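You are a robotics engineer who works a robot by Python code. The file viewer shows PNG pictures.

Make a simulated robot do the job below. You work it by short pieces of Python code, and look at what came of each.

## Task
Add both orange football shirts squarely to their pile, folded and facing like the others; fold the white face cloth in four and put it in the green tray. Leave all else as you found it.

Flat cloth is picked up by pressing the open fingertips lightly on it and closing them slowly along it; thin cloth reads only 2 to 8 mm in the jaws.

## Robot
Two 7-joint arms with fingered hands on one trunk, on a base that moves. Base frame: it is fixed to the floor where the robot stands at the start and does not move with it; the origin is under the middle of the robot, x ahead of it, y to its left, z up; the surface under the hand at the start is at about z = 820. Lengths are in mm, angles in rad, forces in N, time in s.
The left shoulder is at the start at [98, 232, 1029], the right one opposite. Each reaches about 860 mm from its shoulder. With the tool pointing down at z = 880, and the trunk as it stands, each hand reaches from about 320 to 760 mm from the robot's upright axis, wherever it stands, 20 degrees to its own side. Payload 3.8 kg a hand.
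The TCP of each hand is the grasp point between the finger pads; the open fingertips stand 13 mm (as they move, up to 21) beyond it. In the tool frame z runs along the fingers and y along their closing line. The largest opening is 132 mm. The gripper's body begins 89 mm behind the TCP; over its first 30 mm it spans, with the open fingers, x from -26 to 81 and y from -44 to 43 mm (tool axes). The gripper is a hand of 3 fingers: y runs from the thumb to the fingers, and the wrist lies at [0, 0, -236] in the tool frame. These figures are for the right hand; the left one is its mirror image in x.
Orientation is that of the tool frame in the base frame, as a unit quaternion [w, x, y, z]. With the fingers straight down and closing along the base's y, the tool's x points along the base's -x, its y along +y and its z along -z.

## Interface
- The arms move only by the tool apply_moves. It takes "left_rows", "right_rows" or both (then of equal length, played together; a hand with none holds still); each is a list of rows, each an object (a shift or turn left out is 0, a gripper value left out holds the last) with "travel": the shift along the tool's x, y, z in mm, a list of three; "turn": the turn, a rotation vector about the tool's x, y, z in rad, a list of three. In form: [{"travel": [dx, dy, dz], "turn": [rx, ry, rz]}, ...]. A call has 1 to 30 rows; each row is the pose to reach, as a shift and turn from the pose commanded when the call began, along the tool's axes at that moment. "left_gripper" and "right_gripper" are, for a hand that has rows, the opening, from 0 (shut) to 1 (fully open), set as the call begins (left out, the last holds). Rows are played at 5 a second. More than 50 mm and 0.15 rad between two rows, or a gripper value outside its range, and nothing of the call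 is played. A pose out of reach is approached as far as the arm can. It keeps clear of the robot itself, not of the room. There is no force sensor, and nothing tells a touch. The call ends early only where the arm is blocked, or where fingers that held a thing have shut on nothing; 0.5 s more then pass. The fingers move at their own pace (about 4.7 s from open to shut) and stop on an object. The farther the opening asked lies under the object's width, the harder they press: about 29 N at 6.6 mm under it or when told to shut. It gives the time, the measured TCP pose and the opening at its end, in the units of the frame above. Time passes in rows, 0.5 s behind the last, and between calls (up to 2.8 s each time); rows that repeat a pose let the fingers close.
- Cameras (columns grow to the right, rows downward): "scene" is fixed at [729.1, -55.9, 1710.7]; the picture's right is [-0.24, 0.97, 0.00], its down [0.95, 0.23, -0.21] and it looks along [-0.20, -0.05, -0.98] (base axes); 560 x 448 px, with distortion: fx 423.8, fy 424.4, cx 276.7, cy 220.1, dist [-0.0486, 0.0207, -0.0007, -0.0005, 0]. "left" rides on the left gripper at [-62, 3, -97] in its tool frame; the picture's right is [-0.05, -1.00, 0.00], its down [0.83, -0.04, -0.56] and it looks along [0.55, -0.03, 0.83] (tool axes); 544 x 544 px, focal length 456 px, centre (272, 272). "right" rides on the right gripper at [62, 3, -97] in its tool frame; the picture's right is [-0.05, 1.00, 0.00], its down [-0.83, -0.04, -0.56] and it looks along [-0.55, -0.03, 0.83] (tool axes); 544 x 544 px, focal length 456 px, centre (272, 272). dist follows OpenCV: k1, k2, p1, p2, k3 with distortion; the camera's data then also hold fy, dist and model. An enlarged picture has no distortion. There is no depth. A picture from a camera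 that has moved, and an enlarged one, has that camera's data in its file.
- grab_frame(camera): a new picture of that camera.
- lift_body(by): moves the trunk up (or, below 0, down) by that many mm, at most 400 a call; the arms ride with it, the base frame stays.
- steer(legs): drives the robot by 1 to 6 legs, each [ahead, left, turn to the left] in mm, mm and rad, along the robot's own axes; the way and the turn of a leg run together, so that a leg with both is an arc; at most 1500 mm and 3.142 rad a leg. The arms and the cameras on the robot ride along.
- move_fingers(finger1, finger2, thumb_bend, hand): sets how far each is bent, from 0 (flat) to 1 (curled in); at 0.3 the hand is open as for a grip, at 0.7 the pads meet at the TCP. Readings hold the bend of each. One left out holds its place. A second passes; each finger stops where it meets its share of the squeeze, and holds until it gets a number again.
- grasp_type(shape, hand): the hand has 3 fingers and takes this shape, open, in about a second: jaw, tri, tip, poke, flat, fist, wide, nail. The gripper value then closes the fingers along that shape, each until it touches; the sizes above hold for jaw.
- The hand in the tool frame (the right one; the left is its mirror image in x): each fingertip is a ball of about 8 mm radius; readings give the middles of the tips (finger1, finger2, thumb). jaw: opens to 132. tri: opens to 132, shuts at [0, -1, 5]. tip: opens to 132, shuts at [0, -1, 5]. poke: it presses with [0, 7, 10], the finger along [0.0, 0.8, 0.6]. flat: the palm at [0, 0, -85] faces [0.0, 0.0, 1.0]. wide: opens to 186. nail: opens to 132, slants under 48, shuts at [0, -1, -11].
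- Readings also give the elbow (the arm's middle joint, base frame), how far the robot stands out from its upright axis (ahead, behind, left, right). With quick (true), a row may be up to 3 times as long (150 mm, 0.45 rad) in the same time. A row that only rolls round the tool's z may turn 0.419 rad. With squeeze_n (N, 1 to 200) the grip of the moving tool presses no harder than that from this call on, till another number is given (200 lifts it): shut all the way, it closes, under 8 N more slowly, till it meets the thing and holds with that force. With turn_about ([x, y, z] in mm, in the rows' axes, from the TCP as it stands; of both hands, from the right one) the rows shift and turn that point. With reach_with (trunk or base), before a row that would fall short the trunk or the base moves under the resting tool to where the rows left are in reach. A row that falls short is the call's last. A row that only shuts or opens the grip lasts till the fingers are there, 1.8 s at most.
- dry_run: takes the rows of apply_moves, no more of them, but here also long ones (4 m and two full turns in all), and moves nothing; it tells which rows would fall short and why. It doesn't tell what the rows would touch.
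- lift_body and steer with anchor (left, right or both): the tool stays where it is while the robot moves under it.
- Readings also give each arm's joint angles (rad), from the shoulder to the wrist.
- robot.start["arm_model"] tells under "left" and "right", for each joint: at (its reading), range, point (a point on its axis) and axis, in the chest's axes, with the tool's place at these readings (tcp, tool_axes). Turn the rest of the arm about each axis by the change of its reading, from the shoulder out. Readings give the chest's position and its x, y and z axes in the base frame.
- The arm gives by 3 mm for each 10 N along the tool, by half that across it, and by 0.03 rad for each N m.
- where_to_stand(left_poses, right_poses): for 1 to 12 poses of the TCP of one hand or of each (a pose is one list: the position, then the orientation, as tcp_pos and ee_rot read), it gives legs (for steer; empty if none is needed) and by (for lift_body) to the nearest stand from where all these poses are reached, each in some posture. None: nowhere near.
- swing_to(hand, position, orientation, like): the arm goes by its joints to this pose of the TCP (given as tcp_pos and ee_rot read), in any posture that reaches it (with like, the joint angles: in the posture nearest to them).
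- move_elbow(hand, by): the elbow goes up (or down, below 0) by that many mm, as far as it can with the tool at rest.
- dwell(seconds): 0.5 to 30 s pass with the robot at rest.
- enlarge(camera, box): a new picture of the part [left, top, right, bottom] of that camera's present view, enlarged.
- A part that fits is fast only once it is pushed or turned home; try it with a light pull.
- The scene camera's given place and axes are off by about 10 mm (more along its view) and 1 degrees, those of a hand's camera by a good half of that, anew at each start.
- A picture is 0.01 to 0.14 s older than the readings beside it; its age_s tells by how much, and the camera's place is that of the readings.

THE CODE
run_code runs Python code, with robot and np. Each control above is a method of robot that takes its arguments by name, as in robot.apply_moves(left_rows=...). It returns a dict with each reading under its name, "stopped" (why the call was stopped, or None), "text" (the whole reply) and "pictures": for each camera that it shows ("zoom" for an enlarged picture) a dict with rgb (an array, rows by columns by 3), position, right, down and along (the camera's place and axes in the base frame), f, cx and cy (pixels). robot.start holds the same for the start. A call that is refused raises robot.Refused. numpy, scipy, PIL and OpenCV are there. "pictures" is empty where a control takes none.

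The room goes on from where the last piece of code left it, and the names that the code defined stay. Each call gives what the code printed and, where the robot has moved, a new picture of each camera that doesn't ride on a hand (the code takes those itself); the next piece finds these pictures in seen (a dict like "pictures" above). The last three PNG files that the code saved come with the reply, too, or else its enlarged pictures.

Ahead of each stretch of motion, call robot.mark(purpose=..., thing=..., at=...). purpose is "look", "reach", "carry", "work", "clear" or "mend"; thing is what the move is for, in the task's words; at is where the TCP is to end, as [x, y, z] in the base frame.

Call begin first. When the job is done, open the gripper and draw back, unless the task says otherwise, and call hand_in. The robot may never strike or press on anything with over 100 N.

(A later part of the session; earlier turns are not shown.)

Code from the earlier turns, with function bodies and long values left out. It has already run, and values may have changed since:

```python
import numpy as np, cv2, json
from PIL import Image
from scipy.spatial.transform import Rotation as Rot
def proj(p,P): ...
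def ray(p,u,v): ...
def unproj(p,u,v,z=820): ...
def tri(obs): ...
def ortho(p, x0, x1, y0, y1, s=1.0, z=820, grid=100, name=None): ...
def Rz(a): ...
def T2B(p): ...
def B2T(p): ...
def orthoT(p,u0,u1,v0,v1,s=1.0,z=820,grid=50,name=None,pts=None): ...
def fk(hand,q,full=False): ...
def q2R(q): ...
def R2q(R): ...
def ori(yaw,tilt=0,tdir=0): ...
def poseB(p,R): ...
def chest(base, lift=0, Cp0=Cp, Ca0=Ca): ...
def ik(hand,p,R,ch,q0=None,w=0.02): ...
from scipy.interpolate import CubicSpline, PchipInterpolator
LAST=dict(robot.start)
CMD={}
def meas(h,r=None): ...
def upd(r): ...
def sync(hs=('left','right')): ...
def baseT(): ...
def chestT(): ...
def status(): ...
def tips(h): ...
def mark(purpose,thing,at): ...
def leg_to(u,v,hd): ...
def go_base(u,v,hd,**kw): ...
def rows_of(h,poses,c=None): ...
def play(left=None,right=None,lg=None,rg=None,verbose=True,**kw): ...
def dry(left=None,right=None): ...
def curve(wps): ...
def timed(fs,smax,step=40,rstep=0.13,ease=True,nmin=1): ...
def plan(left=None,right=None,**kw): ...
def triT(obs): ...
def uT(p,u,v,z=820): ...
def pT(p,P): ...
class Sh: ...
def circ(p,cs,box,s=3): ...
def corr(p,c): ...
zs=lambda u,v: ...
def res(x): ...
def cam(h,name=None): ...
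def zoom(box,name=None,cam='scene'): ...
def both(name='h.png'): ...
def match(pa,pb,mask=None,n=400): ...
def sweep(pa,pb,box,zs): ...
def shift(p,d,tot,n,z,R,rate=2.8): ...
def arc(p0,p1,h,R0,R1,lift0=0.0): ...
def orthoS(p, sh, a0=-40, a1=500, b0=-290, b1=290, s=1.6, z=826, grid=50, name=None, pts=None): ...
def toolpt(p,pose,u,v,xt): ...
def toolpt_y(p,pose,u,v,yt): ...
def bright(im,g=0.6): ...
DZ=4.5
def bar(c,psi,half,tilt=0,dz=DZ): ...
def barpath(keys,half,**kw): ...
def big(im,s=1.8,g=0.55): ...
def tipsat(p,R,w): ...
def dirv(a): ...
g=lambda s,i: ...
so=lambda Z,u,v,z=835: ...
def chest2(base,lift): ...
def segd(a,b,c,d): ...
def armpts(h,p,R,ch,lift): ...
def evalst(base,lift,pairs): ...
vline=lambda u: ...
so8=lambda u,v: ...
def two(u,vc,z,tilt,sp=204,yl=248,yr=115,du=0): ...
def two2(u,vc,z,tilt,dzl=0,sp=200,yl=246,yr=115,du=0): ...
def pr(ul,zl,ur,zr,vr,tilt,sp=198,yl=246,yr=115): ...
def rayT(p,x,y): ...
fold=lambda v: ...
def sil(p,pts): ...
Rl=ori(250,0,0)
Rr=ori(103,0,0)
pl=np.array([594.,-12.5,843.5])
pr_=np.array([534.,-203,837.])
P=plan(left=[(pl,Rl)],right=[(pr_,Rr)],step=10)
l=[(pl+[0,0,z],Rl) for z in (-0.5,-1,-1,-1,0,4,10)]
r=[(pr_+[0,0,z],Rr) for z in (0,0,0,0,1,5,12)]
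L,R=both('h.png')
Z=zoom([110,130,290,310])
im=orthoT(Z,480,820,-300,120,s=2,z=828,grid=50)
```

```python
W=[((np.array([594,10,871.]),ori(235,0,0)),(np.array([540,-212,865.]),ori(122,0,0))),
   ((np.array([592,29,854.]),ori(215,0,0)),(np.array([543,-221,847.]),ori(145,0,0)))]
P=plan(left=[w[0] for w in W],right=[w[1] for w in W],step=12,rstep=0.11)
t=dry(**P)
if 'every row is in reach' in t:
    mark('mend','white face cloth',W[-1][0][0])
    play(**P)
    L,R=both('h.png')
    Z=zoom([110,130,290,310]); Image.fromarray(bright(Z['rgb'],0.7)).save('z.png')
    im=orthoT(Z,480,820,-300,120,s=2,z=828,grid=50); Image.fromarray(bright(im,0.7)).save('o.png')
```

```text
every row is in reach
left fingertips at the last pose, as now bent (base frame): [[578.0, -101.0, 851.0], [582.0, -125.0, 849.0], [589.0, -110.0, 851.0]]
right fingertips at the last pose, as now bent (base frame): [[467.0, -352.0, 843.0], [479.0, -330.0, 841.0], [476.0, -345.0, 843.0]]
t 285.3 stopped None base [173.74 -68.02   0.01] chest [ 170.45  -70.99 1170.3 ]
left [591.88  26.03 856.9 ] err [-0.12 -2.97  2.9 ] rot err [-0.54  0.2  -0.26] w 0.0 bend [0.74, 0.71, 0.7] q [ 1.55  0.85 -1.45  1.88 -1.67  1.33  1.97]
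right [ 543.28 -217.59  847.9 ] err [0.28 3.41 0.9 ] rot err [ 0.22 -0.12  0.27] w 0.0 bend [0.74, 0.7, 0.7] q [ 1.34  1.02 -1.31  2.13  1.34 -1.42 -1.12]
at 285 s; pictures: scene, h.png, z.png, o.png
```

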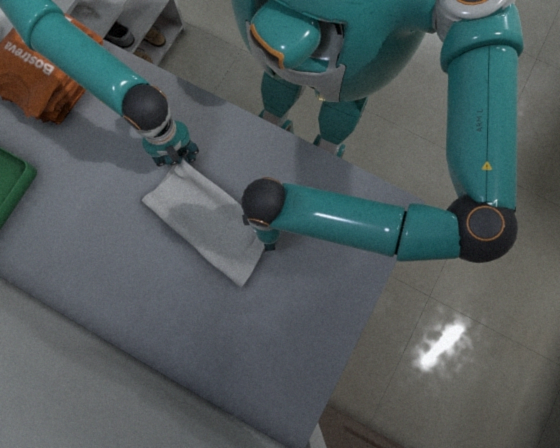

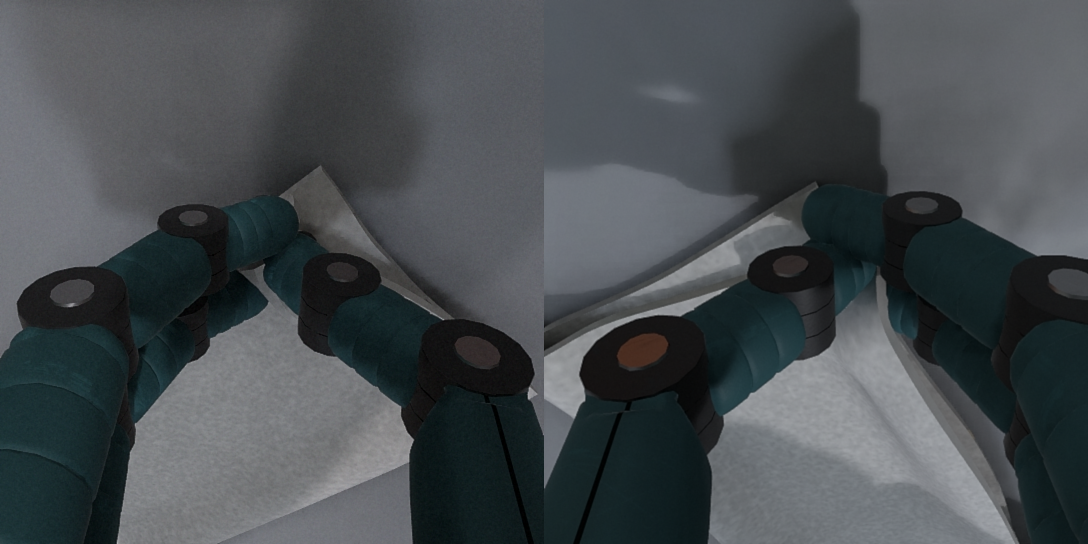

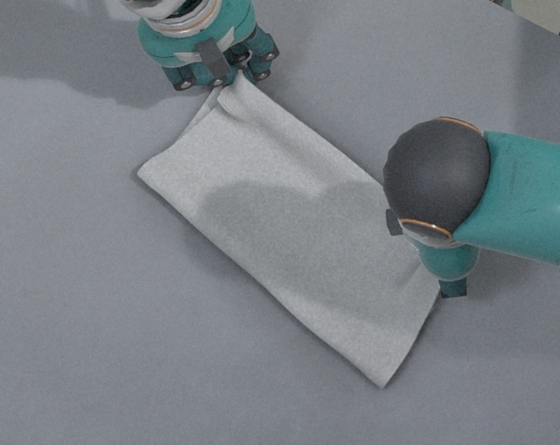

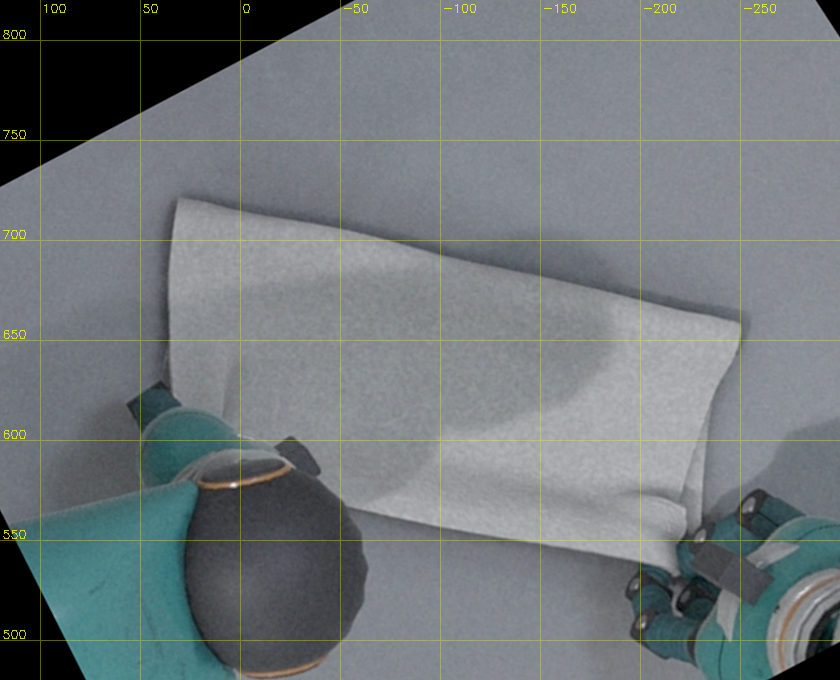

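```python
print('L',[np.round(uT(L,x,y,824),1) for x,y in[(321,168),(285,192),(375,245),(450,320)]])
print('R',[np.round(uT(R,x-544,y,824),1) for x,y in[(815,184),(700,255),(600,310),(1005,455),(1040,520)]])
print([np.round(uT(Z,x,y,845),1) for x,y in[(255,85),(300,120),(380,185)]])
print(tips('left'),tips('right'))
```

```text
L [array([596.8,  49. , 824. ]), array([593.,  36., 824.]), array([629.4,  39.6, 824. ]), array([675.5,  33.5, 824. ])]
R [array([ 542.7, -230.9,  824. ]), array([ 585.7, -233.9,  824. ]), array([ 628.7, -239. ,  824. ]), array([553.8, -79.7, 824. ]), array([562.8, -18.3, 824. ])]
[array([ 542.3, -192.7,  845. ]), array([ 551.8, -141.8,  845. ]), array([570.4, -52. , 845. ])]
[[585.93  36.12 852.83]
 [595.18  13.8  850.5 ]
 [598.38  30.27 852.64]] [[ 538.3  -228.47  844.15]
 [ 543.01 -202.89  841.86]
 [ 543.95 -218.03  845.  ]]
at 285 s; pictures: none, as the robot has not moved
```

```python
Rl=ori(215,0,0); Rr=ori(145,0,0)
pl=np.array([592.,26.5,845]); pr_=np.array([544.,-217,839.])
mark('mend','white face cloth',pl)
play(left=[(np.array([592,27.5,849.]),Rl),(pl,Rl)],right=[(np.array([543.5,-218.5,843.]),Rr),(pr_,Rr)],verbose=False)
mark('clear','white face cloth',pr_+[0,0,80])
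zs=(0,0,1,3,8,18,34,55,72,80)
play(left=[(pl+[0,0,z],Rl) for z in zs],right=[(pr_+[0,0,z],Rr) for z in zs],lg=36,rg=36)
L,R=both('h.png')
Z=zoom([110,130,290,310]); Image.fromarray(bright(Z['rgb'],0.7)).save('z.png')
im=orthoT(Z,480,820,-300,120,s=2,z=828,grid=50); Image.fromarray(bright(im,0.7)).save('o.png')
```

```text
t 289.0 stopped None base [173.74 -68.02   0.01] chest [ 170.02  -70.89 1170.8 ]
left [591.81  27.15 926.1 ] err [-0.19  0.65  1.1 ] rot err [ 0.04  0.11 -0.01] w 36.0 bend [0.59, 0.59, 0.59] q [ 1.66  0.9  -1.39  1.92 -1.54  1.43  1.97]
right [ 544.19 -216.65  919.3 ] err [0.19 0.35 0.3 ] rot err [-0.03 -0.16 -0.24] w 36.0 bend [0.59, 0.59, 0.59] q [ 1.45  1.06 -1.21  2.17  1.51 -1.52 -1.1 ]
at 289 s; pictures: scene, h.png, z.png, o.png
```

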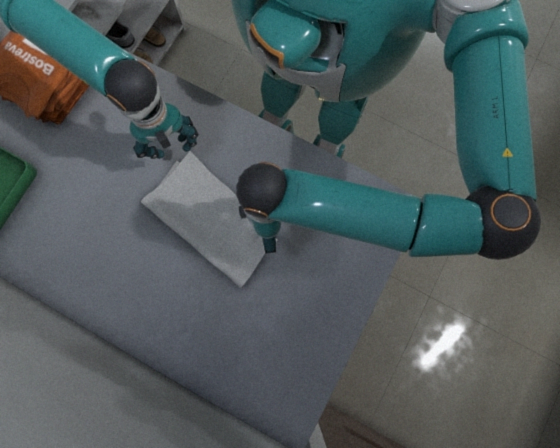

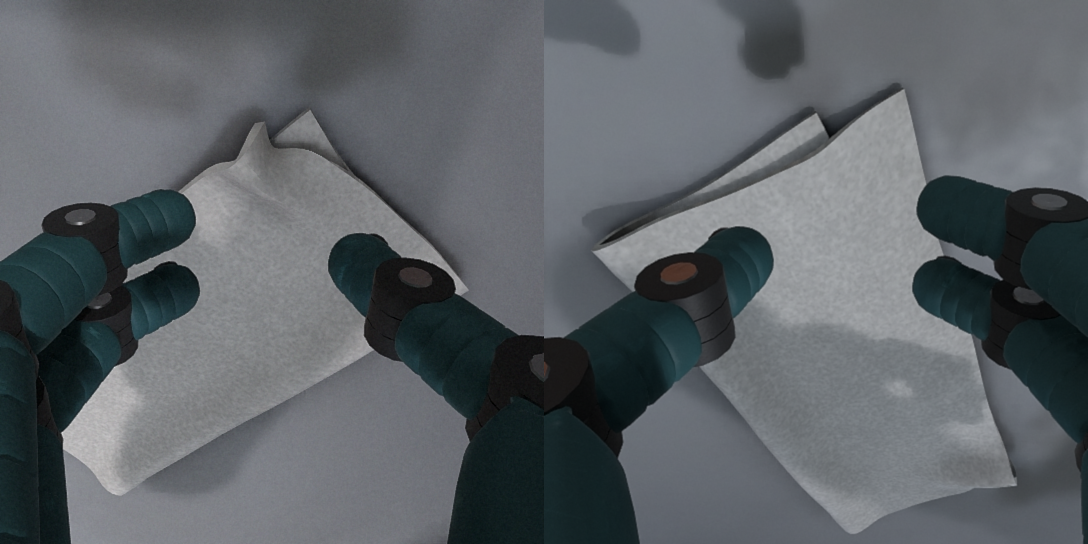

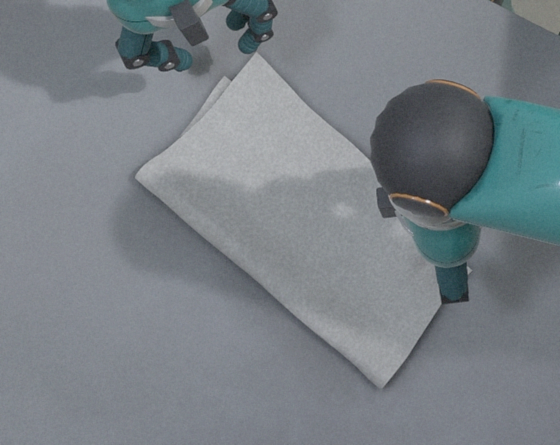

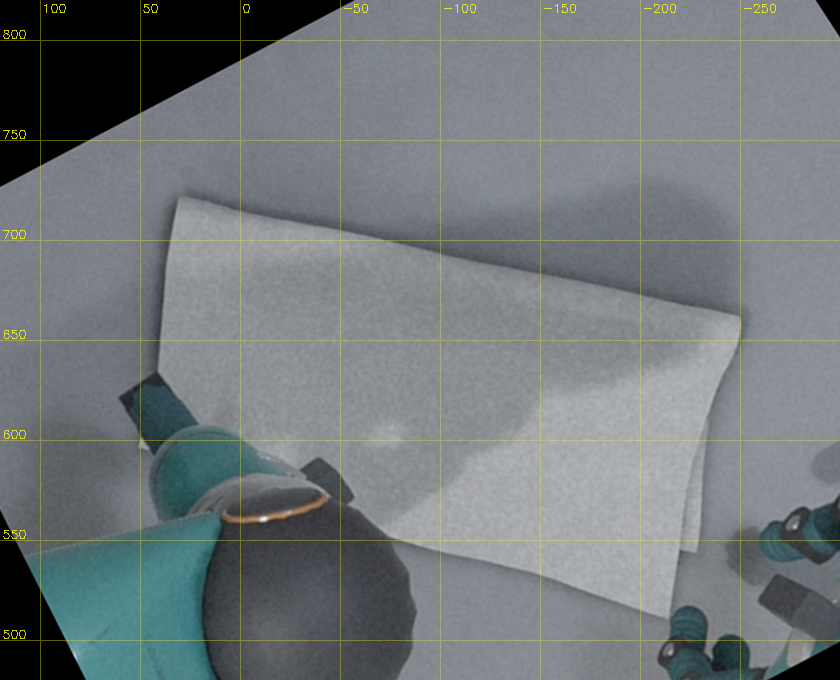

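```python
print('L',[np.round(uT(L,x,y,z),1) for x,y,z in[(311,112,824),(262,123,836),(215,166,828),(468,290,828),(120,494,828)]])
print('R',[np.round(uT(R,x-544,y,z),1) for x,y,z in[(815,114,824),(904,90,824),(595,250,828),(855,533,828),(1017,485,828)]])
print('S',[np.round(uT(Z,x,y,z),1) for x,y,z in[(226,77,824),(258,54,824),(136,176,828),(383,387,828),(472,269,824),(260,280,830)]])
c=np.array([627.5,-100,838.]); psi=-99
for bv in (-68,-130,-190):
  for bu in (174,):
    print(bv,evalst((bu,bv,0),150,[bar(c,psi,46),bar(c+[0,0,170],psi,46),bar(c+[0,0,170],-50,46),bar(c+[0,0,170],0,46)]))
def vbar(c,psi,half,tilt=0,spl=0,dz=DZ):
    (pl,Rl),(pr,Rr)=bar(c,psi,half,tilt,dz)
    ax=dirv(psi); ax=np.array([ax[0],ax[1],0.])
    n=np.array([-np.sin(np.radians(psi)),np.cos(np.radians(psi)),0])
    A=Rot.from_rotvec(Rl[:,1]*np.radians(spl)).as_matrix()
    if (A@Rl)[:,2]@n>0: A=A.T
    return (pl,A@Rl),(pr,A.T@Rr)
for spl in (0,5):
    w=vbar(c,psi,46,0,spl); print(w[0][1][:,2],w[1][1][:,2])
    w1=vbar(c+[0,0,60],psi,46,0,spl)
    P=plan(left=[w1[0],w[0]],right=[w1[1],w[1]])
    dry(**P)
```

```text
L [array([599.1,  51. , 824. ]), array([583.3,  36.9, 836. ]), array([579.3,   6.5, 828. ]), array([726.7,  32.6, 828. ]), array([ 669.8, -259.5,  828. ])]
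R [array([ 543.6, -230.5,  824. ]), array([ 509.6, -216. ,  824. ]), array([ 667., -246.,  828.]), array([721.7,  50.2, 828. ]), array([589. ,  65.2, 828. ])]
S [array([ 543.6, -227.1,  824. ]), array([ 511.2, -212.6,  824. ]), array([ 660.3, -249. ,  828. ]), array([719.9,  31.4, 828. ]), array([595.2,  50.6, 824. ]), array([ 689.5, -105.6,  830. ])]
-68 (np.float64(0.0), 75, np.float64(1.22), np.float64(1.87), 409)
-130 (np.float64(0.0), 74, np.float64(1.4), np.float64(1.74), 404)
-190 (np.float64(0.0), 71, np.float64(1.44), np.float64(1.82), 392)
[ 0.  0. -1.] [ 0.  0. -1.]
every row is in reach
left fingertips at the last pose, as now bent (base frame): [[649.0, -245.0, 839.0], [627.0, -235.0, 839.0], [617.0, -289.0, 840.0]]
right fingertips at the last pose, as now bent (base frame): [[542.0, -200.0, 832.0], [565.0, -209.0, 833.0], [533.0, -253.0, 834.0]]
[-0.09  0.01 -1.  ] [ 0.09 -0.01 -1.  ]
every row is in reach
left fingertips at the last pose, as now bent (base frame): [[649.0, -244.0, 838.0], [627.0, -235.0, 840.0], [617.0, -289.0, 840.0]]
right fingertips at the last pose, as now bent (base frame): [[543.0, -200.0, 831.0], [565.0, -209.0, 834.0], [533.0, -253.0, 834.0]]
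at 289 s; pictures: scene
```

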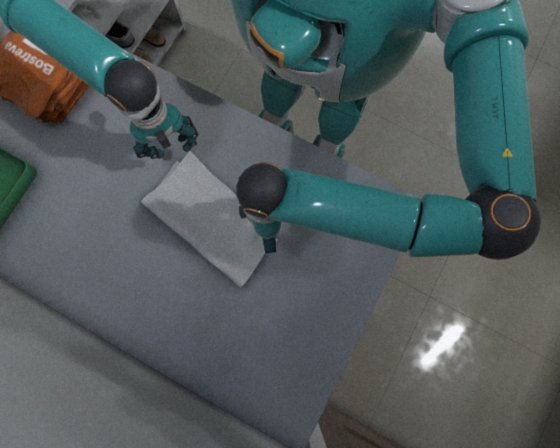

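```python
psi=-100
d=np.array([np.cos(np.radians(psi)),np.sin(np.radians(psi)),0])
c=np.array([626.,-98.5,838.])+4*d
def vb(c,psi,tilt=0,half=46,spl=3,roll=-1.2): return vbar(c,psi,half,tilt+roll,spl)
w=vb(c+[0,0,32],psi)
print(tipsat(*w[0],50),tipsat(*w[1],50))
mid=((np.array([665,-25,925.]),ori(145,0,0)),(np.array([556,-160,912.]),ori(110,0,0)))
P=plan(left=[mid[0],w[0]],right=[mid[1],w[1]],step=35,rstep=0.145)
print(len(P['left']),[round(float(np.linalg.norm((a[0]-b[0])[:2]))) for a,b in zip(P['left'],P['right'])])
t=dry(**P)
print(evalst((174,-68,0),150,list(zip(P['left'],P['right']))[::3]+[w]))
```

```text
[array([664.29, -75.72, 870.83]), array([687.9 , -79.86, 869.57]), array([ 664.69, -142.8 ,  869.82])] [array([574.21, -59.81, 865.07]), array([597.81, -64.  , 866.33]), array([ 574.5 , -126.9 ,  865.32])]
19 [246, 240, 233, 225, 217, 209, 201, 192, 182, 171, 159, 146, 134, 121, 110, 101, 95, 92, 92]
every row is in reach
left fingertips at the last pose, as now bent (base frame): [[646.0, -247.0, 870.0], [624.0, -238.0, 872.0], [614.0, -291.0, 871.0]]
right fingertips at the last pose, as now bent (base frame): [[541.0, -201.0, 864.0], [563.0, -210.0, 866.0], [530.0, -254.0, 866.0]]
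(np.float64(0.0), 92, np.float64(1.17), np.float64(2.18), 392)
at 289 s; pictures: scene
```

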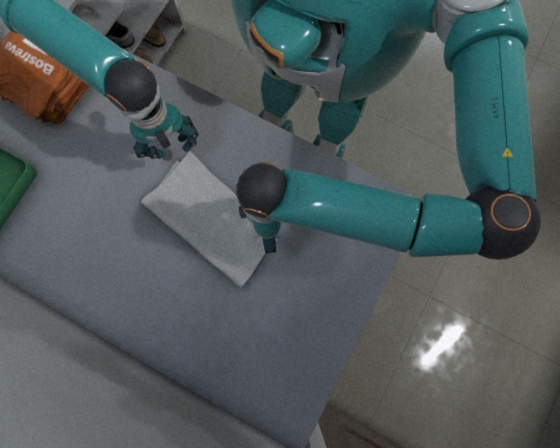

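```python
mark('reach','white face cloth',w[1][0]-[0,0,32])
play(lg=50,rg=50,**P)
L,R=both('h.png')
a=orthoT(L,500,760,-260,60,s=2,z=828,grid=25,pts=tips('left')); b=orthoT(R,500,760,-260,60,s=2,z=828,grid=25,pts=tips('right'))
Image.fromarray(bright(np.hstack([a,b]),0.8)).save('o.png')
```

```text
t 293.3 stopped None base [173.74 -68.02   0.01] chest [ 170.33  -70.92 1170.6 ]
left [ 670.7  -109.99  875.7 ] err [0.09 0.44 1.2 ] rot err [ 0.16 -0.05 -0.03] w 49.7 bend [0.55, 0.55, 0.55] q [ 1.69  0.34 -1.41  1.15 -1.55  1.47 -0.6 ]
right [580.25 -93.49 869.5 ] err [ 0.25  0.96 -0.5 ] rot err [ 0.02 -0.02 -0.18] w 50.0 bend [0.55, 0.55, 0.55] q [ 1.47  0.64 -1.28  1.86  1.32 -1.52  0.13]
at 293 s; pictures: scene, h.png, o.png
```

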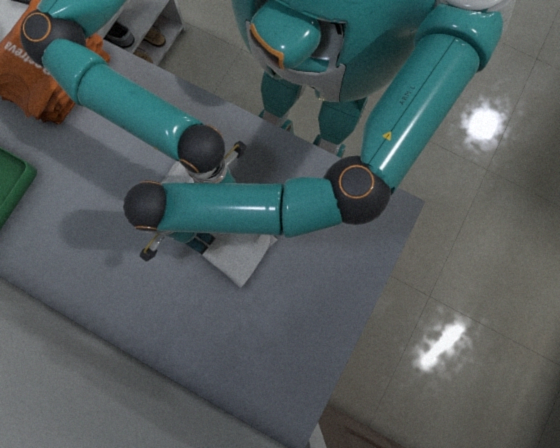

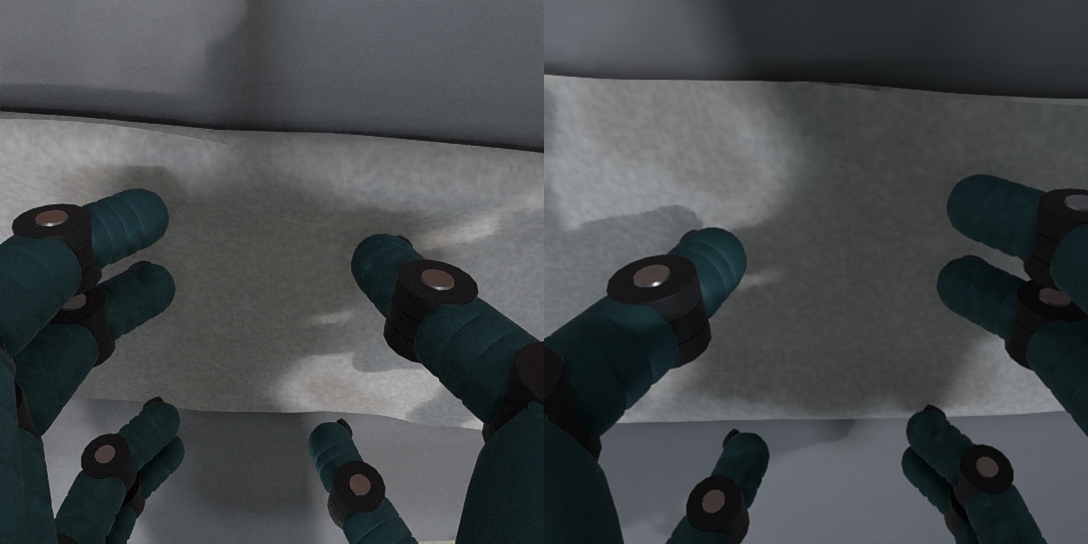

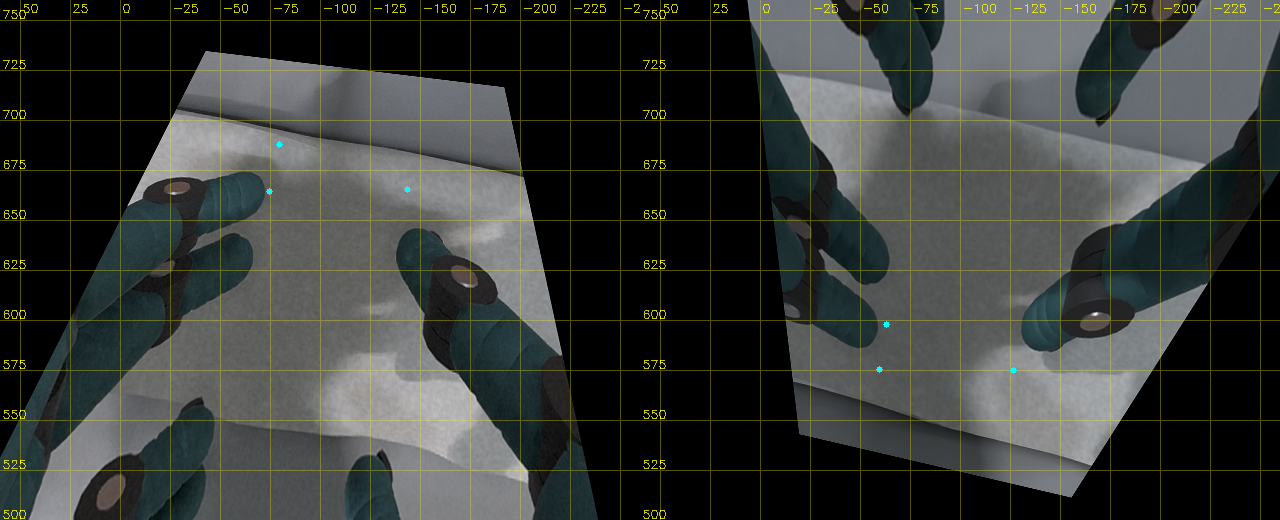

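```python
(pl,Rl),(pr_,Rr)=vb(c+[-1,0,0],psi)
pl[2]=840.5; pr_[2]=835.5
P=plan(left=[(pl,Rl)],right=[(pr_,Rr)],step=12)
play(**P)
print(tips('left'),tips('right'))
```

```text
t 294.6 stopped None base [173.74 -68.02   0.01] chest [ 169.12  -70.6  1171.1 ]
left [ 669.68 -109.62  844.1 ] err [0.07 0.8  3.6 ] rot err [ 0.16 -0.16  0.09] w 49.7 bend [0.55, 0.55, 0.55] q [ 1.64  0.31 -1.43  1.12 -1.58  1.42 -0.61]
right [579.13 -93.97 838.2 ] err [0.13 0.48 2.7 ] rot err [ 0.02 -0.14 -0.07] w 50.0 bend [0.55, 0.55, 0.54] q [ 1.42  0.62 -1.31  1.84  1.26 -1.48  0.11]
[[ 686.62  -79.56  838.9 ]
 [ 663.14  -74.28  840.64]
 [ 664.08 -143.35  839.15]] [[ 573.44  -59.73  832.97]
 [ 596.76  -63.6   834.67]
 [ 573.69 -127.03  833.49]]
at 295 s; pictures: scene
```

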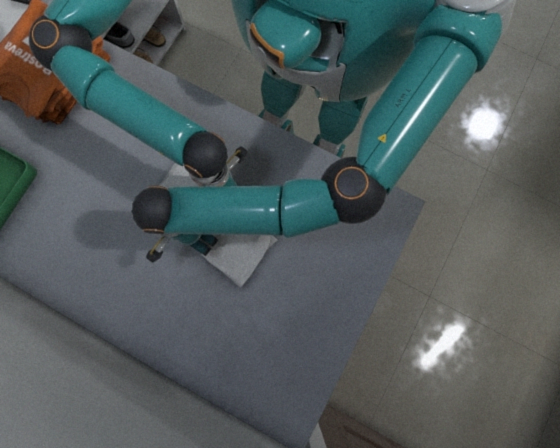

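```python
mark('work','white face cloth',pr_)
zs=[0,0,0,0,0,0.3,0.6,1,1.5]
play(left=[(pl+[0,0,z],Rl) for z in zs],right=[(pr_+[0,0,z],Rr) for z in zs],lg=0,rg=0)
L,R=both('h.png')
```

```text
t 299.6 stopped None base [173.74 -68.02   0.01] chest [ 169.7   -70.45 1170.6 ]
left [ 669.41 -109.38  845.1 ] err [-0.19  1.05  3.1 ] rot err [ 0.27 -0.04 -0.03] w 6.1 bend [0.67, 0.69, 0.69] q [ 1.65  0.31 -1.43  1.12 -1.58  1.43 -0.61]
right [580.86 -93.44 839.6 ] err [1.85 1.01 2.6 ] rot err [ 0.14 -0.25 -0.07] w 7.9 bend [0.71, 0.71, 0.65] q [ 1.43  0.62 -1.31  1.83  1.26 -1.48  0.11]
at 300 s; pictures: scene, h.png
```

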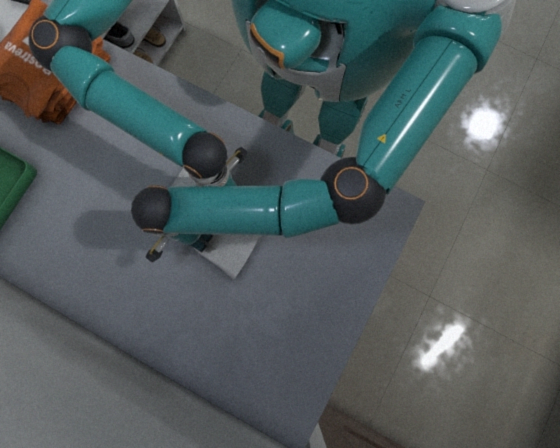

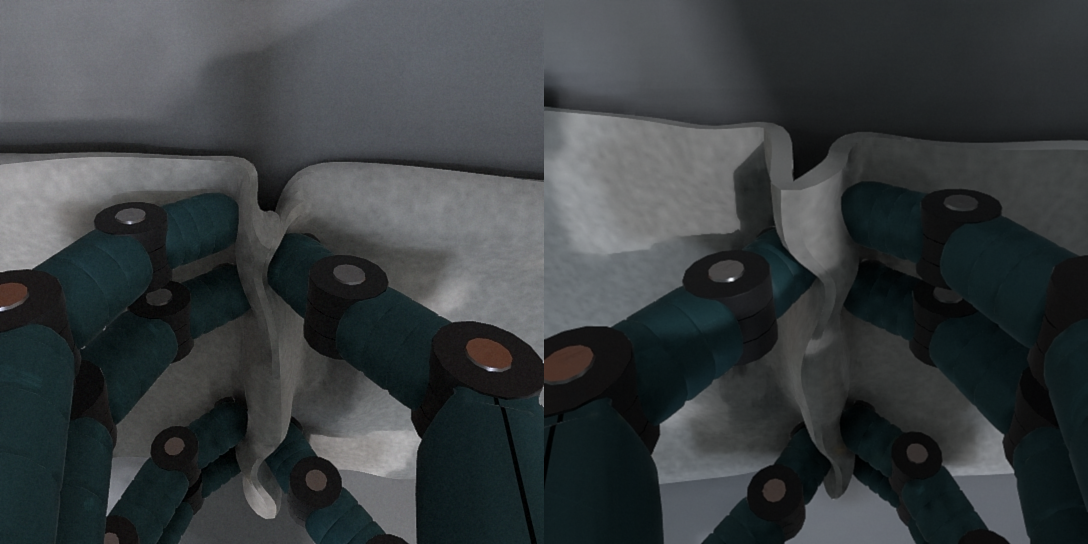

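```python
def vbpath(keys,**kw):
    K=np.array(keys,float); k=np.arange(len(K)); f=PchipInterpolator(k,K,axis=0)
    g=lambda s,i:(lambda v:vb(v[:3],v[3],v[4],half=45.5)[i])(f(s))
    l,r=timed([lambda s:g(s,0),lambda s:g(s,1)],k[-1],**kw); return dict(left=l,right=r)
c0=(pl+pr_)/2; c0[2]=838
keys=[[c0[0],c0[1],838,psi,0],[c0[0],c0[1],900,psi,0],[c0[0],c0[1],985,psi,0],[c0[0]+5,-99,1060,-60,2],[650,-97,1110,0,12]]
P=vbpath(keys,step=24,rstep=0.12)
print(len(P['left']),evalst((174,-68,0),150,list(zip(P['left'],P['right']))[::3]))
t=dry(**P)
for u,z,tl in[(865,975,30),(850,950,28),(810,895,18),(760,846,5)]:
    print(u,evalst((176,-560,0),150,[vb([u,-589,z],0,tl)]),evalst((176,-560,0),50,[vb([u,-589,z],0,tl)]))
if 'every row is in reach' in t:
    mark('work','white face cloth',P['right'][-1][0])
    play(**P)
    L,R=both('h.png')
    Z=zoom([100,130,260,290]); Image.fromarray(bright(Z['rgb'],0.7)).save('z.png')
```

```text
24 (np.float64(0.0), 91, np.float64(1.15), np.float64(1.91), 394)
every row is in reach
left fingertips at the last pose, as now bent (base frame): [[610.0, -190.0, 1108.0], [608.0, -215.0, 1110.0], [628.0, -207.0, 1114.0]]
right fingertips at the last pose, as now bent (base frame): [[590.0, -303.0, 1103.0], [595.0, -280.0, 1105.0], [612.0, -296.0, 1110.0]]
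865 (np.float64(0.0), 92, np.float64(1.02), np.float64(1.16), 442) (np.float64(0.0), 92, np.float64(1.2), np.float64(1.33), 455)
850 (np.float64(0.0), 92, np.float64(1.07), np.float64(1.2), 445) (np.float64(0.0), 92, np.float64(1.27), np.float64(1.39), 459)
810 (np.float64(0.0), 92, np.float64(1.07), np.float64(1.19), 444) (np.float64(0.0), 92, np.float64(1.31), np.float64(1.43), 460)
760 (np.float64(0.0), 92, np.float64(1.0), np.float64(1.14), 439) (np.float64(0.0), 92, np.float64(1.31), np.float64(1.42), 459)
t 304.8 stopped None base [173.74 -68.02   0.01] chest [ 169.61  -70.48 1171.2 ]
left [ 650.88  -51.12 1115.8 ] err [0.88 0.38 1.3 ] rot err [-0.19  0.02 -0.14] w 6.5 bend [0.68, 0.7, 0.69] q [ 2.04  0.78 -1.3   1.62 -1.37  1.56  1.29]
right [ 649.85 -141.68 1109.9 ] err [-0.15  0.82 -0.1 ] rot err [ 0.04 -0.03 -0.02] w 7.6 bend [0.71, 0.71, 0.66] q [ 1.83  0.87 -1.05  1.73  1.66 -1.72 -1.86]
at 305 s; pictures: scene, h.png, z.png
```

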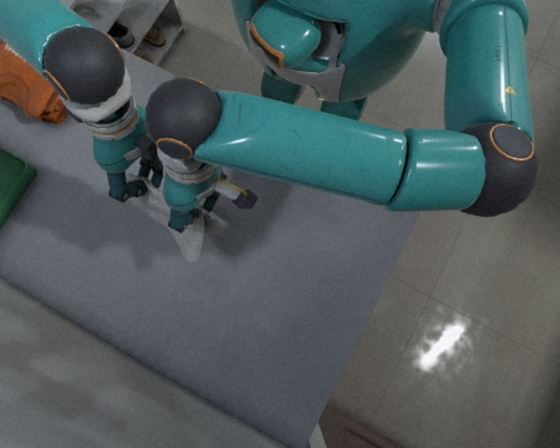

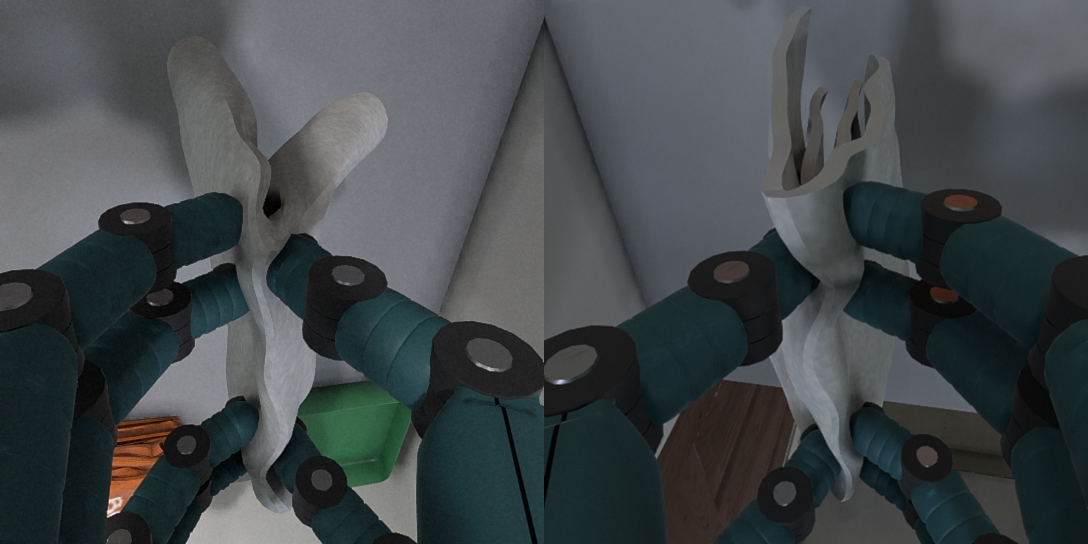

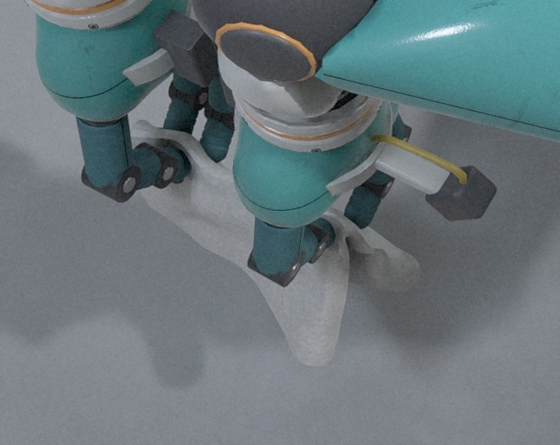

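```python
print('far corner',triT([(L,376,104),(Z,316,358)]))
print('near corner',triT([(L,192,42),(Z,412,278)]))
for nm,(x,y) in dict(far_out=(806,10),far_in=(822,90),near_in=(857,82),near_out=(878,58)).items():
    print(nm,[np.round(uT(R,x-544,y,z),1) for z in (965,980,995)])
for nm,(x,y) in dict(a=(765,193),b=(800,195)).items(): print(nm,[np.round(uT(R,x-544,y,z),1) for z in (1110,1125)])
Zt=zoom([280,360,430,510],cam='left'); Image.fromarray(bright(Zt['rgb'],0.8)).save('t.png')
```

```text
far corner (array([ 718.63,  -41.39, 1018.15]), [array([-1.4,  6. ]), array([3.3, 2.6])])
near corner (array([642.1 , -28.01, 953.48]), [array([0.3, 2.7]), array([1.6, 0.8])])
far_out [array([ 686.9, -179.6,  965. ]), array([ 683.7, -181.5,  980. ]), array([ 680.4, -183.3,  995. ])]
far_in [array([ 680.9, -143.7,  965. ]), array([ 678. , -147.8,  980. ]), array([ 675.2, -151.9,  995. ])]
near_in [array([ 663. , -147.5,  965. ]), array([ 661.2, -151.4,  980. ]), array([ 659.5, -155.3,  995. ])]
near_out [array([ 652.9, -158.5,  965. ]), array([ 651.8, -161.7,  980. ]), array([ 650.7, -164.9,  995. ])]
a [array([ 667.9, -160. , 1110. ]), array([ 662.6, -167.9, 1125. ])]
b [array([ 659.4, -159.9, 1110. ]), array([ 655.5, -167.8, 1125. ])]
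at 305 s; pictures: t.png
```

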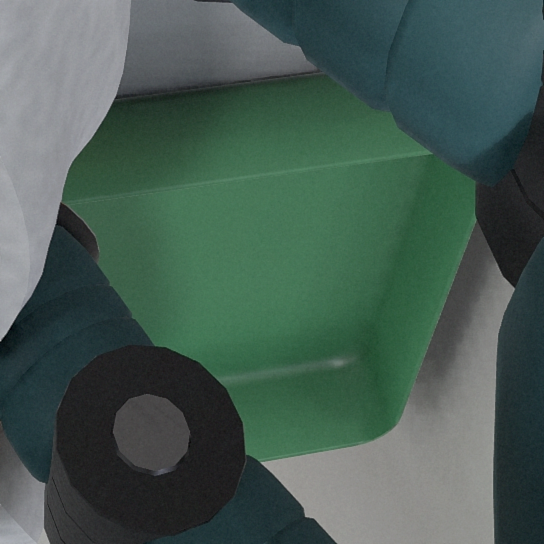

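```python
mark('carry','white face cloth',[650,-589,1110])
go_base(176,-558,0); status()
L,R=both('h.png')
```

```text
t 314.1 stopped stopped in leg 1: the robot was blocked (the scanner: something stands in the base's way); the commanded pose is now the measured one base [ 176.99 -555.83    0.01] chest [ 174.13 -555.91 1171.3 ]
left [ 654.95 -534.71 1115.6 ] err [0. 0. 0.] rot err [0. 0. 0.] w 6.5 bend [0.68, 0.7, 0.69] q [ 2.04  0.78 -1.3   1.62 -1.37  1.56  1.29]
right [ 654.82 -625.15 1109.4 ] err [0. 0. 0.] rot err [0. 0. 0.] w 7.6 bend [0.71, 0.71, 0.66] q [ 1.83  0.87 -1.05  1.73  1.66 -1.72 -1.86]
at 314 s; pictures: scene, h.png
```

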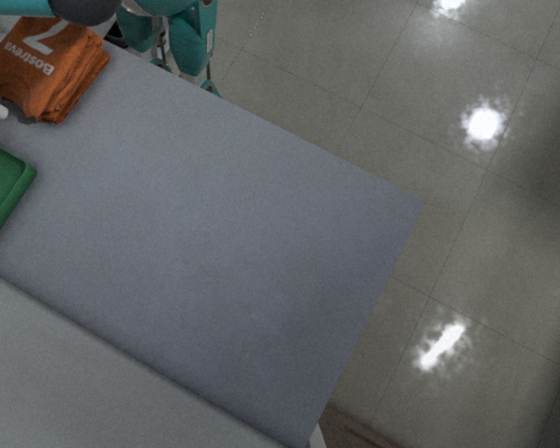

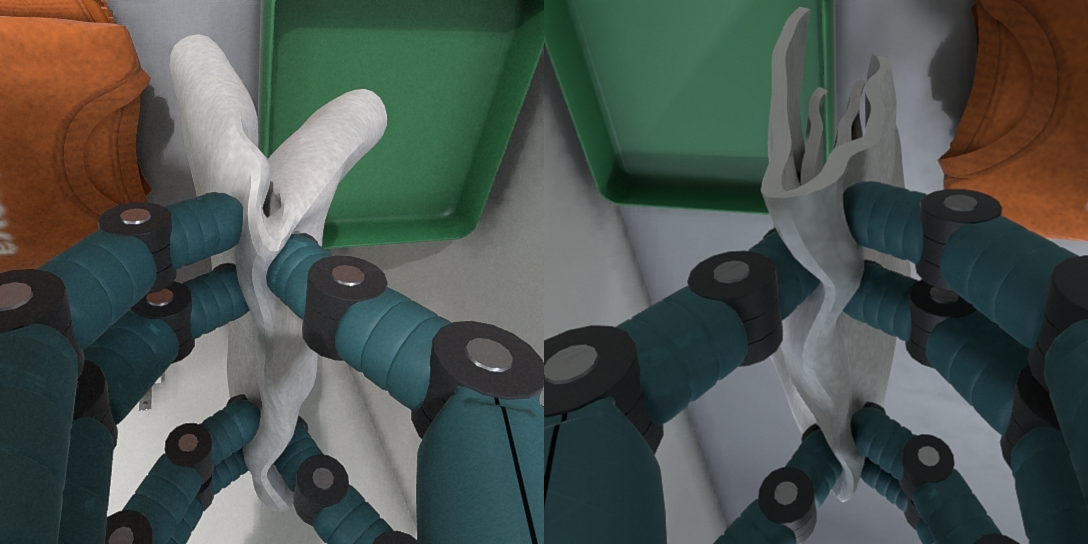

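```python
print(LAST['text'][:700])
a=orthoT(L,660,980,-760,-440,s=2,z=869,grid=25); b=orthoT(R,660,980,-760,-440,s=2,z=869,grid=25)
Image.fromarray(bright(np.hstack([a,b]),0.8)).save('o.png')
a=orthoT(L,660,980,-760,-440,s=2,z=823,grid=25); b=orthoT(R,660,980,-760,-440,s=2,z=823,grid=25)
Image.fromarray(bright(np.hstack([a,b]),0.7)).save('o2.png')
Z=zoom([0,60,120,240]); Image.fromarray(bright(Z['rgb'],0.7)).save('z.png')
```

```text
time: 314.1
left_tcp_pos: [508.5, -675.5, 1115.6]
left_ee_rot: [0.037, -0.613, 0.784, -0.09]
left_width: 6.5
left_shape: jaw
left_bend: [0.68, 0.7, 0.69]
left_fingertips: [[-11.8, 12.1, 5.5], [12.2, 8.9, 4.8], [0.3, -8.4, 2.2]]
left_joint angles: [2.04, 0.775, -1.3, 1.621, -1.367, 1.559, 1.293]
left_elbow: [433.1, -358.2, 1309.9]
right_tcp_pos: [486.8, -763.3, 1109.4]
right_ee_rot: [0.078, -0.617, 0.781, -0.057]
right_width: 7.6
right_shape: jaw
right_bend: [0.71, 0.71, 0.66]
right_fingertips: [[12.0, 6.1, 2.8], [-11.6, 3.9, 5.4], [-0.1, -13.1, 2.2]]
right_joint angles: [1.827, 0.871, -1.054, 1.731, 1.655, -1.721, -1.861]
right_elbow: [281.0, -1004.0, 1260.1]
trunk travel left (down, up): [-
at 314 s; pictures: o.png, o2.png, z.png
```

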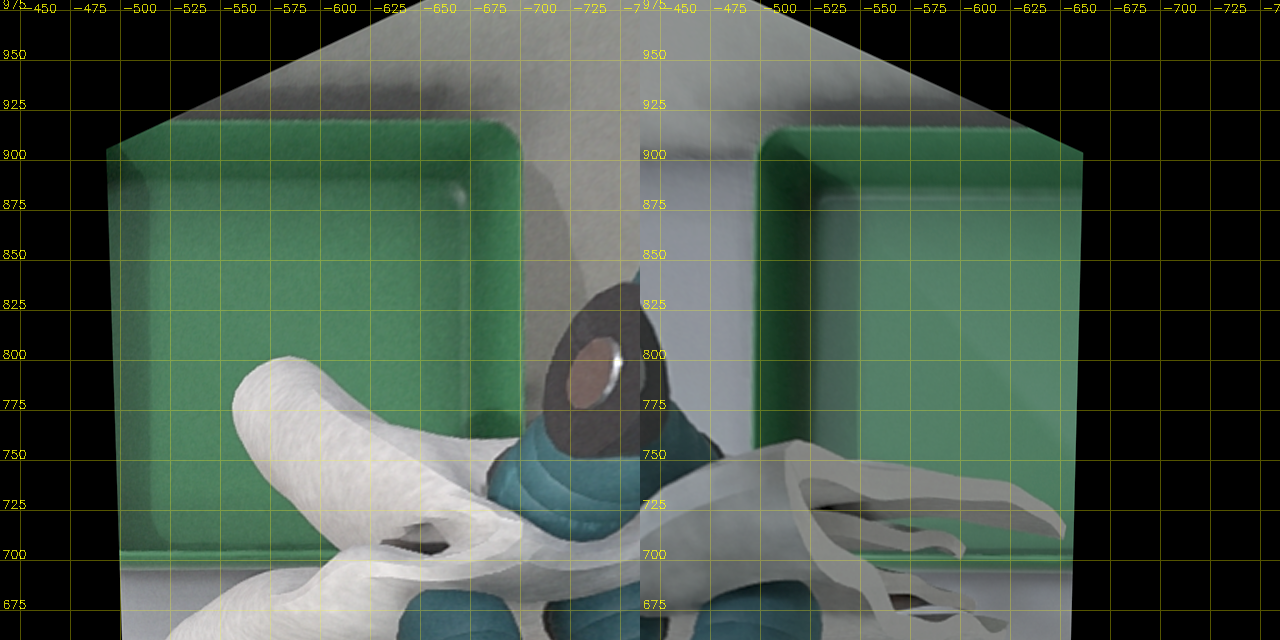

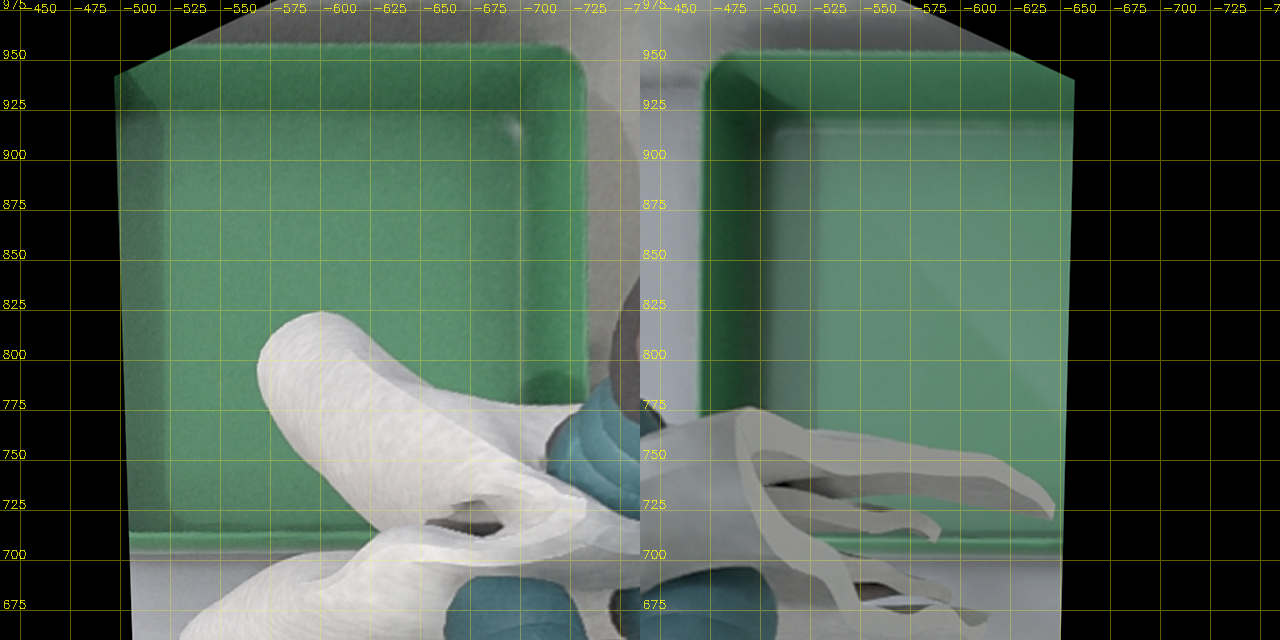

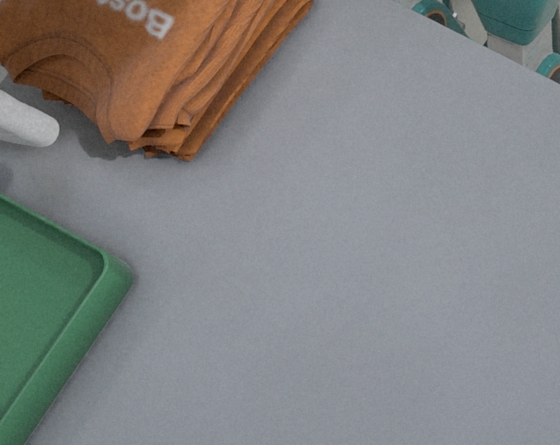

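```python
p,Rm=meas('left')
def toolpt(pic,x,y,xp):
    o,d=rayT(pic,x,y); o=Rm.T@(o-p); d=Rm.T@d; t=(xp-o[0])/d[0]; return np.round(o+t*d,1)
print('finger DIP',toolpt(L,133,215,-22),'PIP',toolpt(L,12,295,-23),'thumb DIP',toolpt(L,348,275,-10),'PIP',toolpt(L,490,353,-11))
print('near corner',triT([(L,192,42),(Z,52,130)]))
print('tray corner',[np.round(uT(Z,104,254,z),1) for z in (860,869)],np.round(uT(Z,134,277,820),1))
print(LAST['text'][700:])
```

```text
finger DIP [-22.   27.8 -16.2] PIP [-23.   38.6 -46.1] thumb DIP [-10.  -18.8 -17.6] PIP [-11.  -40.7 -42.4]
near corner (array([ 644.8 , -504.37,  987.18]), [array([1.1, 0.3]), array([ 0.5, -0.4])])
tray corner [array([ 706.6, -504.3,  860. ]), array([ 706.8, -497.8,  869. ])] [ 711.3 -496.5  820. ]
467.0, 15.0]
robot x, y, heading: [39.3, -582.0, -0.232]
stands out: [530.0, 280.0, 360.0, 420.0]
chest position: [36.5, -581.4, 1171.3]
chest axes: [[0.9551, -0.2248, -0.1931], [0.2291, 0.9734, 0.0], [0.188, -0.0443, 0.9812]]
stopped in leg 1: the robot was blocked (the scanner: something stands in the base's way); the commanded pose is now the measured one
at 314 s; pictures: none, as the robot has not moved
```

```python
cc=(CMD['left'][0]+CMD['right'][0])/2; cc[2]=CMD['right'][0][2]
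V=-590
keys=[[cc[0],cc[1],cc[2],0,12],[775,V+2,1080,0,20],[855,V,1005,0,25],[862,V,958,0,26],[836,V,936,0,26],[808,V,912,0,24]]
P=vbpath(keys,step=24)
t=dry(**P)
if 'every row is in reach' in t:
    mark('carry','white face cloth',[768,V,852])
    play(**P)
    L,R=both('h.png')
    Z=zoom([0,120,120,240]); Image.fromarray(bright(Z['rgb'],0.7)).save('z.png')
```

```text
every row is in reach
left fingertips at the last pose, as now bent (base frame): [[648.0, -709.0, 906.0], [645.0, -732.0, 909.0], [662.0, -724.0, 918.0]]
right fingertips at the last pose, as now bent (base frame): [[627.0, -820.0, 906.0], [633.0, -797.0, 906.0], [646.0, -812.0, 915.0]]
t 317.9 stopped None base [ 176.99 -555.83    0.01] chest [ 174.35 -555.96 1171.1 ]
left [ 807.25 -545.18  916.6 ] err [-0.75 -0.68  0.1 ] rot err [-0.04 -0.08  0.06] w 6.1 bend [0.68, 0.7, 0.69] q [ 1.75  0.51 -1.51  1.2  -1.79  1.13  1.12]
right [ 807.68 -634.56  912.1 ] err [-0.32  0.94  0.1 ] rot err [ 0.22  0.1  -0.1 ] w 7.9 bend [0.71, 0.71, 0.65] q [ 1.54  0.68 -1.24  1.36  1.17 -1.26 -2.1 ]
at 318 s; pictures: scene, h.png, z.png
```

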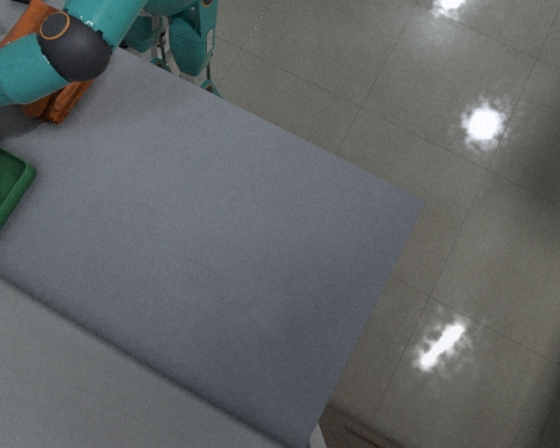

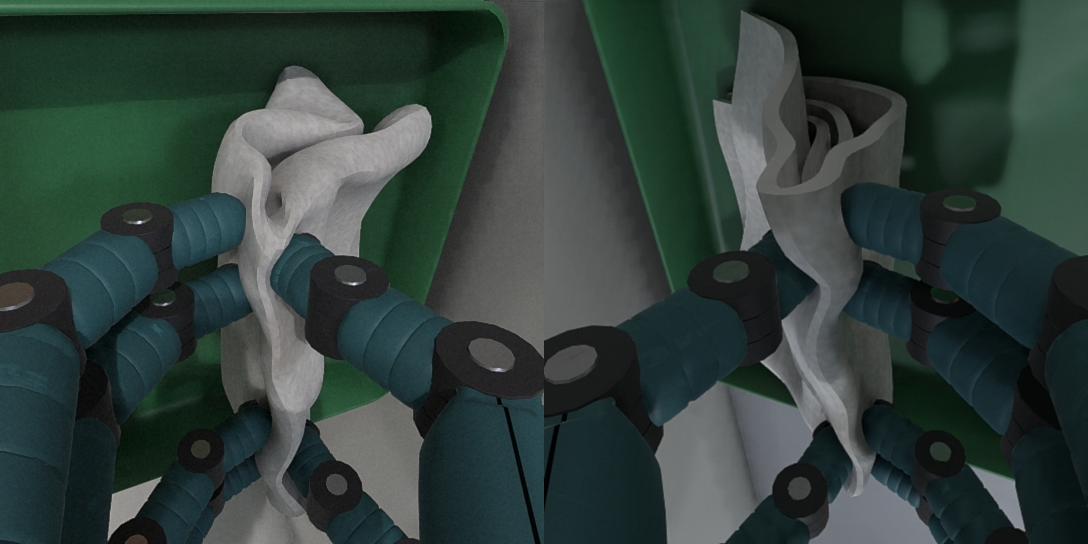

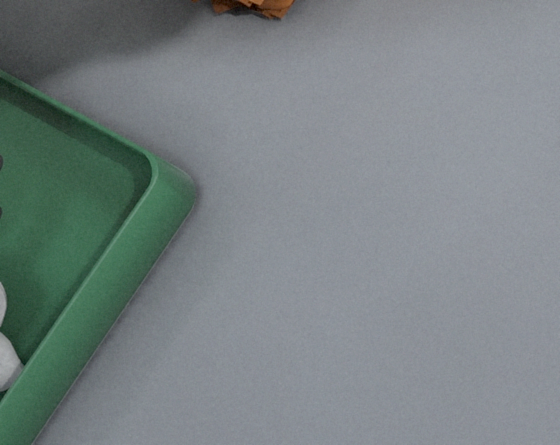

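```python
Zl=zoom([190,30,450,290],cam='left'); Zr=zoom([140,0,400,260],cam='right')
Image.fromarray(np.hstack([bright(Zl['rgb'],0.8),bright(Zr['rgb'],0.8)])).save('zr.png')
for nm,(x,y) in dict(tip=(292,68),bend=(360,127),b1=(235,125),far=(425,110)).items():
    print(nm,[np.round(uT(L,x,y,z),0) for z in (826,840,860,880)])
for nm,(x,y) in dict(a=(742,13),b=(714,100),c=(900,98),d=(805,78)).items():
    print(nm,[np.round(uT(R,x-544,y,z),0) for z in (826,840,860)])
Z=zoom([0,170,50,220]); Image.fromarray(bright(Z['rgb'],0.7)).save('z.png')
```

```text
tip [array([ 856., -518.,  826.]), array([ 849., -514.,  840.]), array([ 839., -509.,  860.]), array([ 830., -504.,  880.])]
bend [array([ 894., -546.,  826.]), array([ 884., -540.,  840.]), array([ 870., -532.,  860.]), array([ 856., -524.,  880.])]
b1 [array([ 831., -539.,  826.]), array([ 826., -534.,  840.]), array([ 819., -527.,  860.]), array([ 812., -520.,  880.])]
far [array([ 931., -540.,  826.]), array([ 918., -535.,  840.]), array([ 900., -528.,  860.]), array([ 882., -520.,  880.])]
a [array([ 880., -678.,  826.]), array([ 872., -680.,  840.]), array([ 859., -683.,  860.])]
b [array([ 900., -644.,  826.]), array([ 890., -648.,  840.]), array([ 876., -655.,  860.])]
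c [array([ 816., -650.,  826.]), array([ 813., -654.,  840.]), array([ 808., -660.,  860.])]
d [array([ 855., -655.,  826.]), array([ 848., -659.,  840.]), array([ 839., -664.,  860.])]
at 318 s; pictures: zr.png, z.png
```

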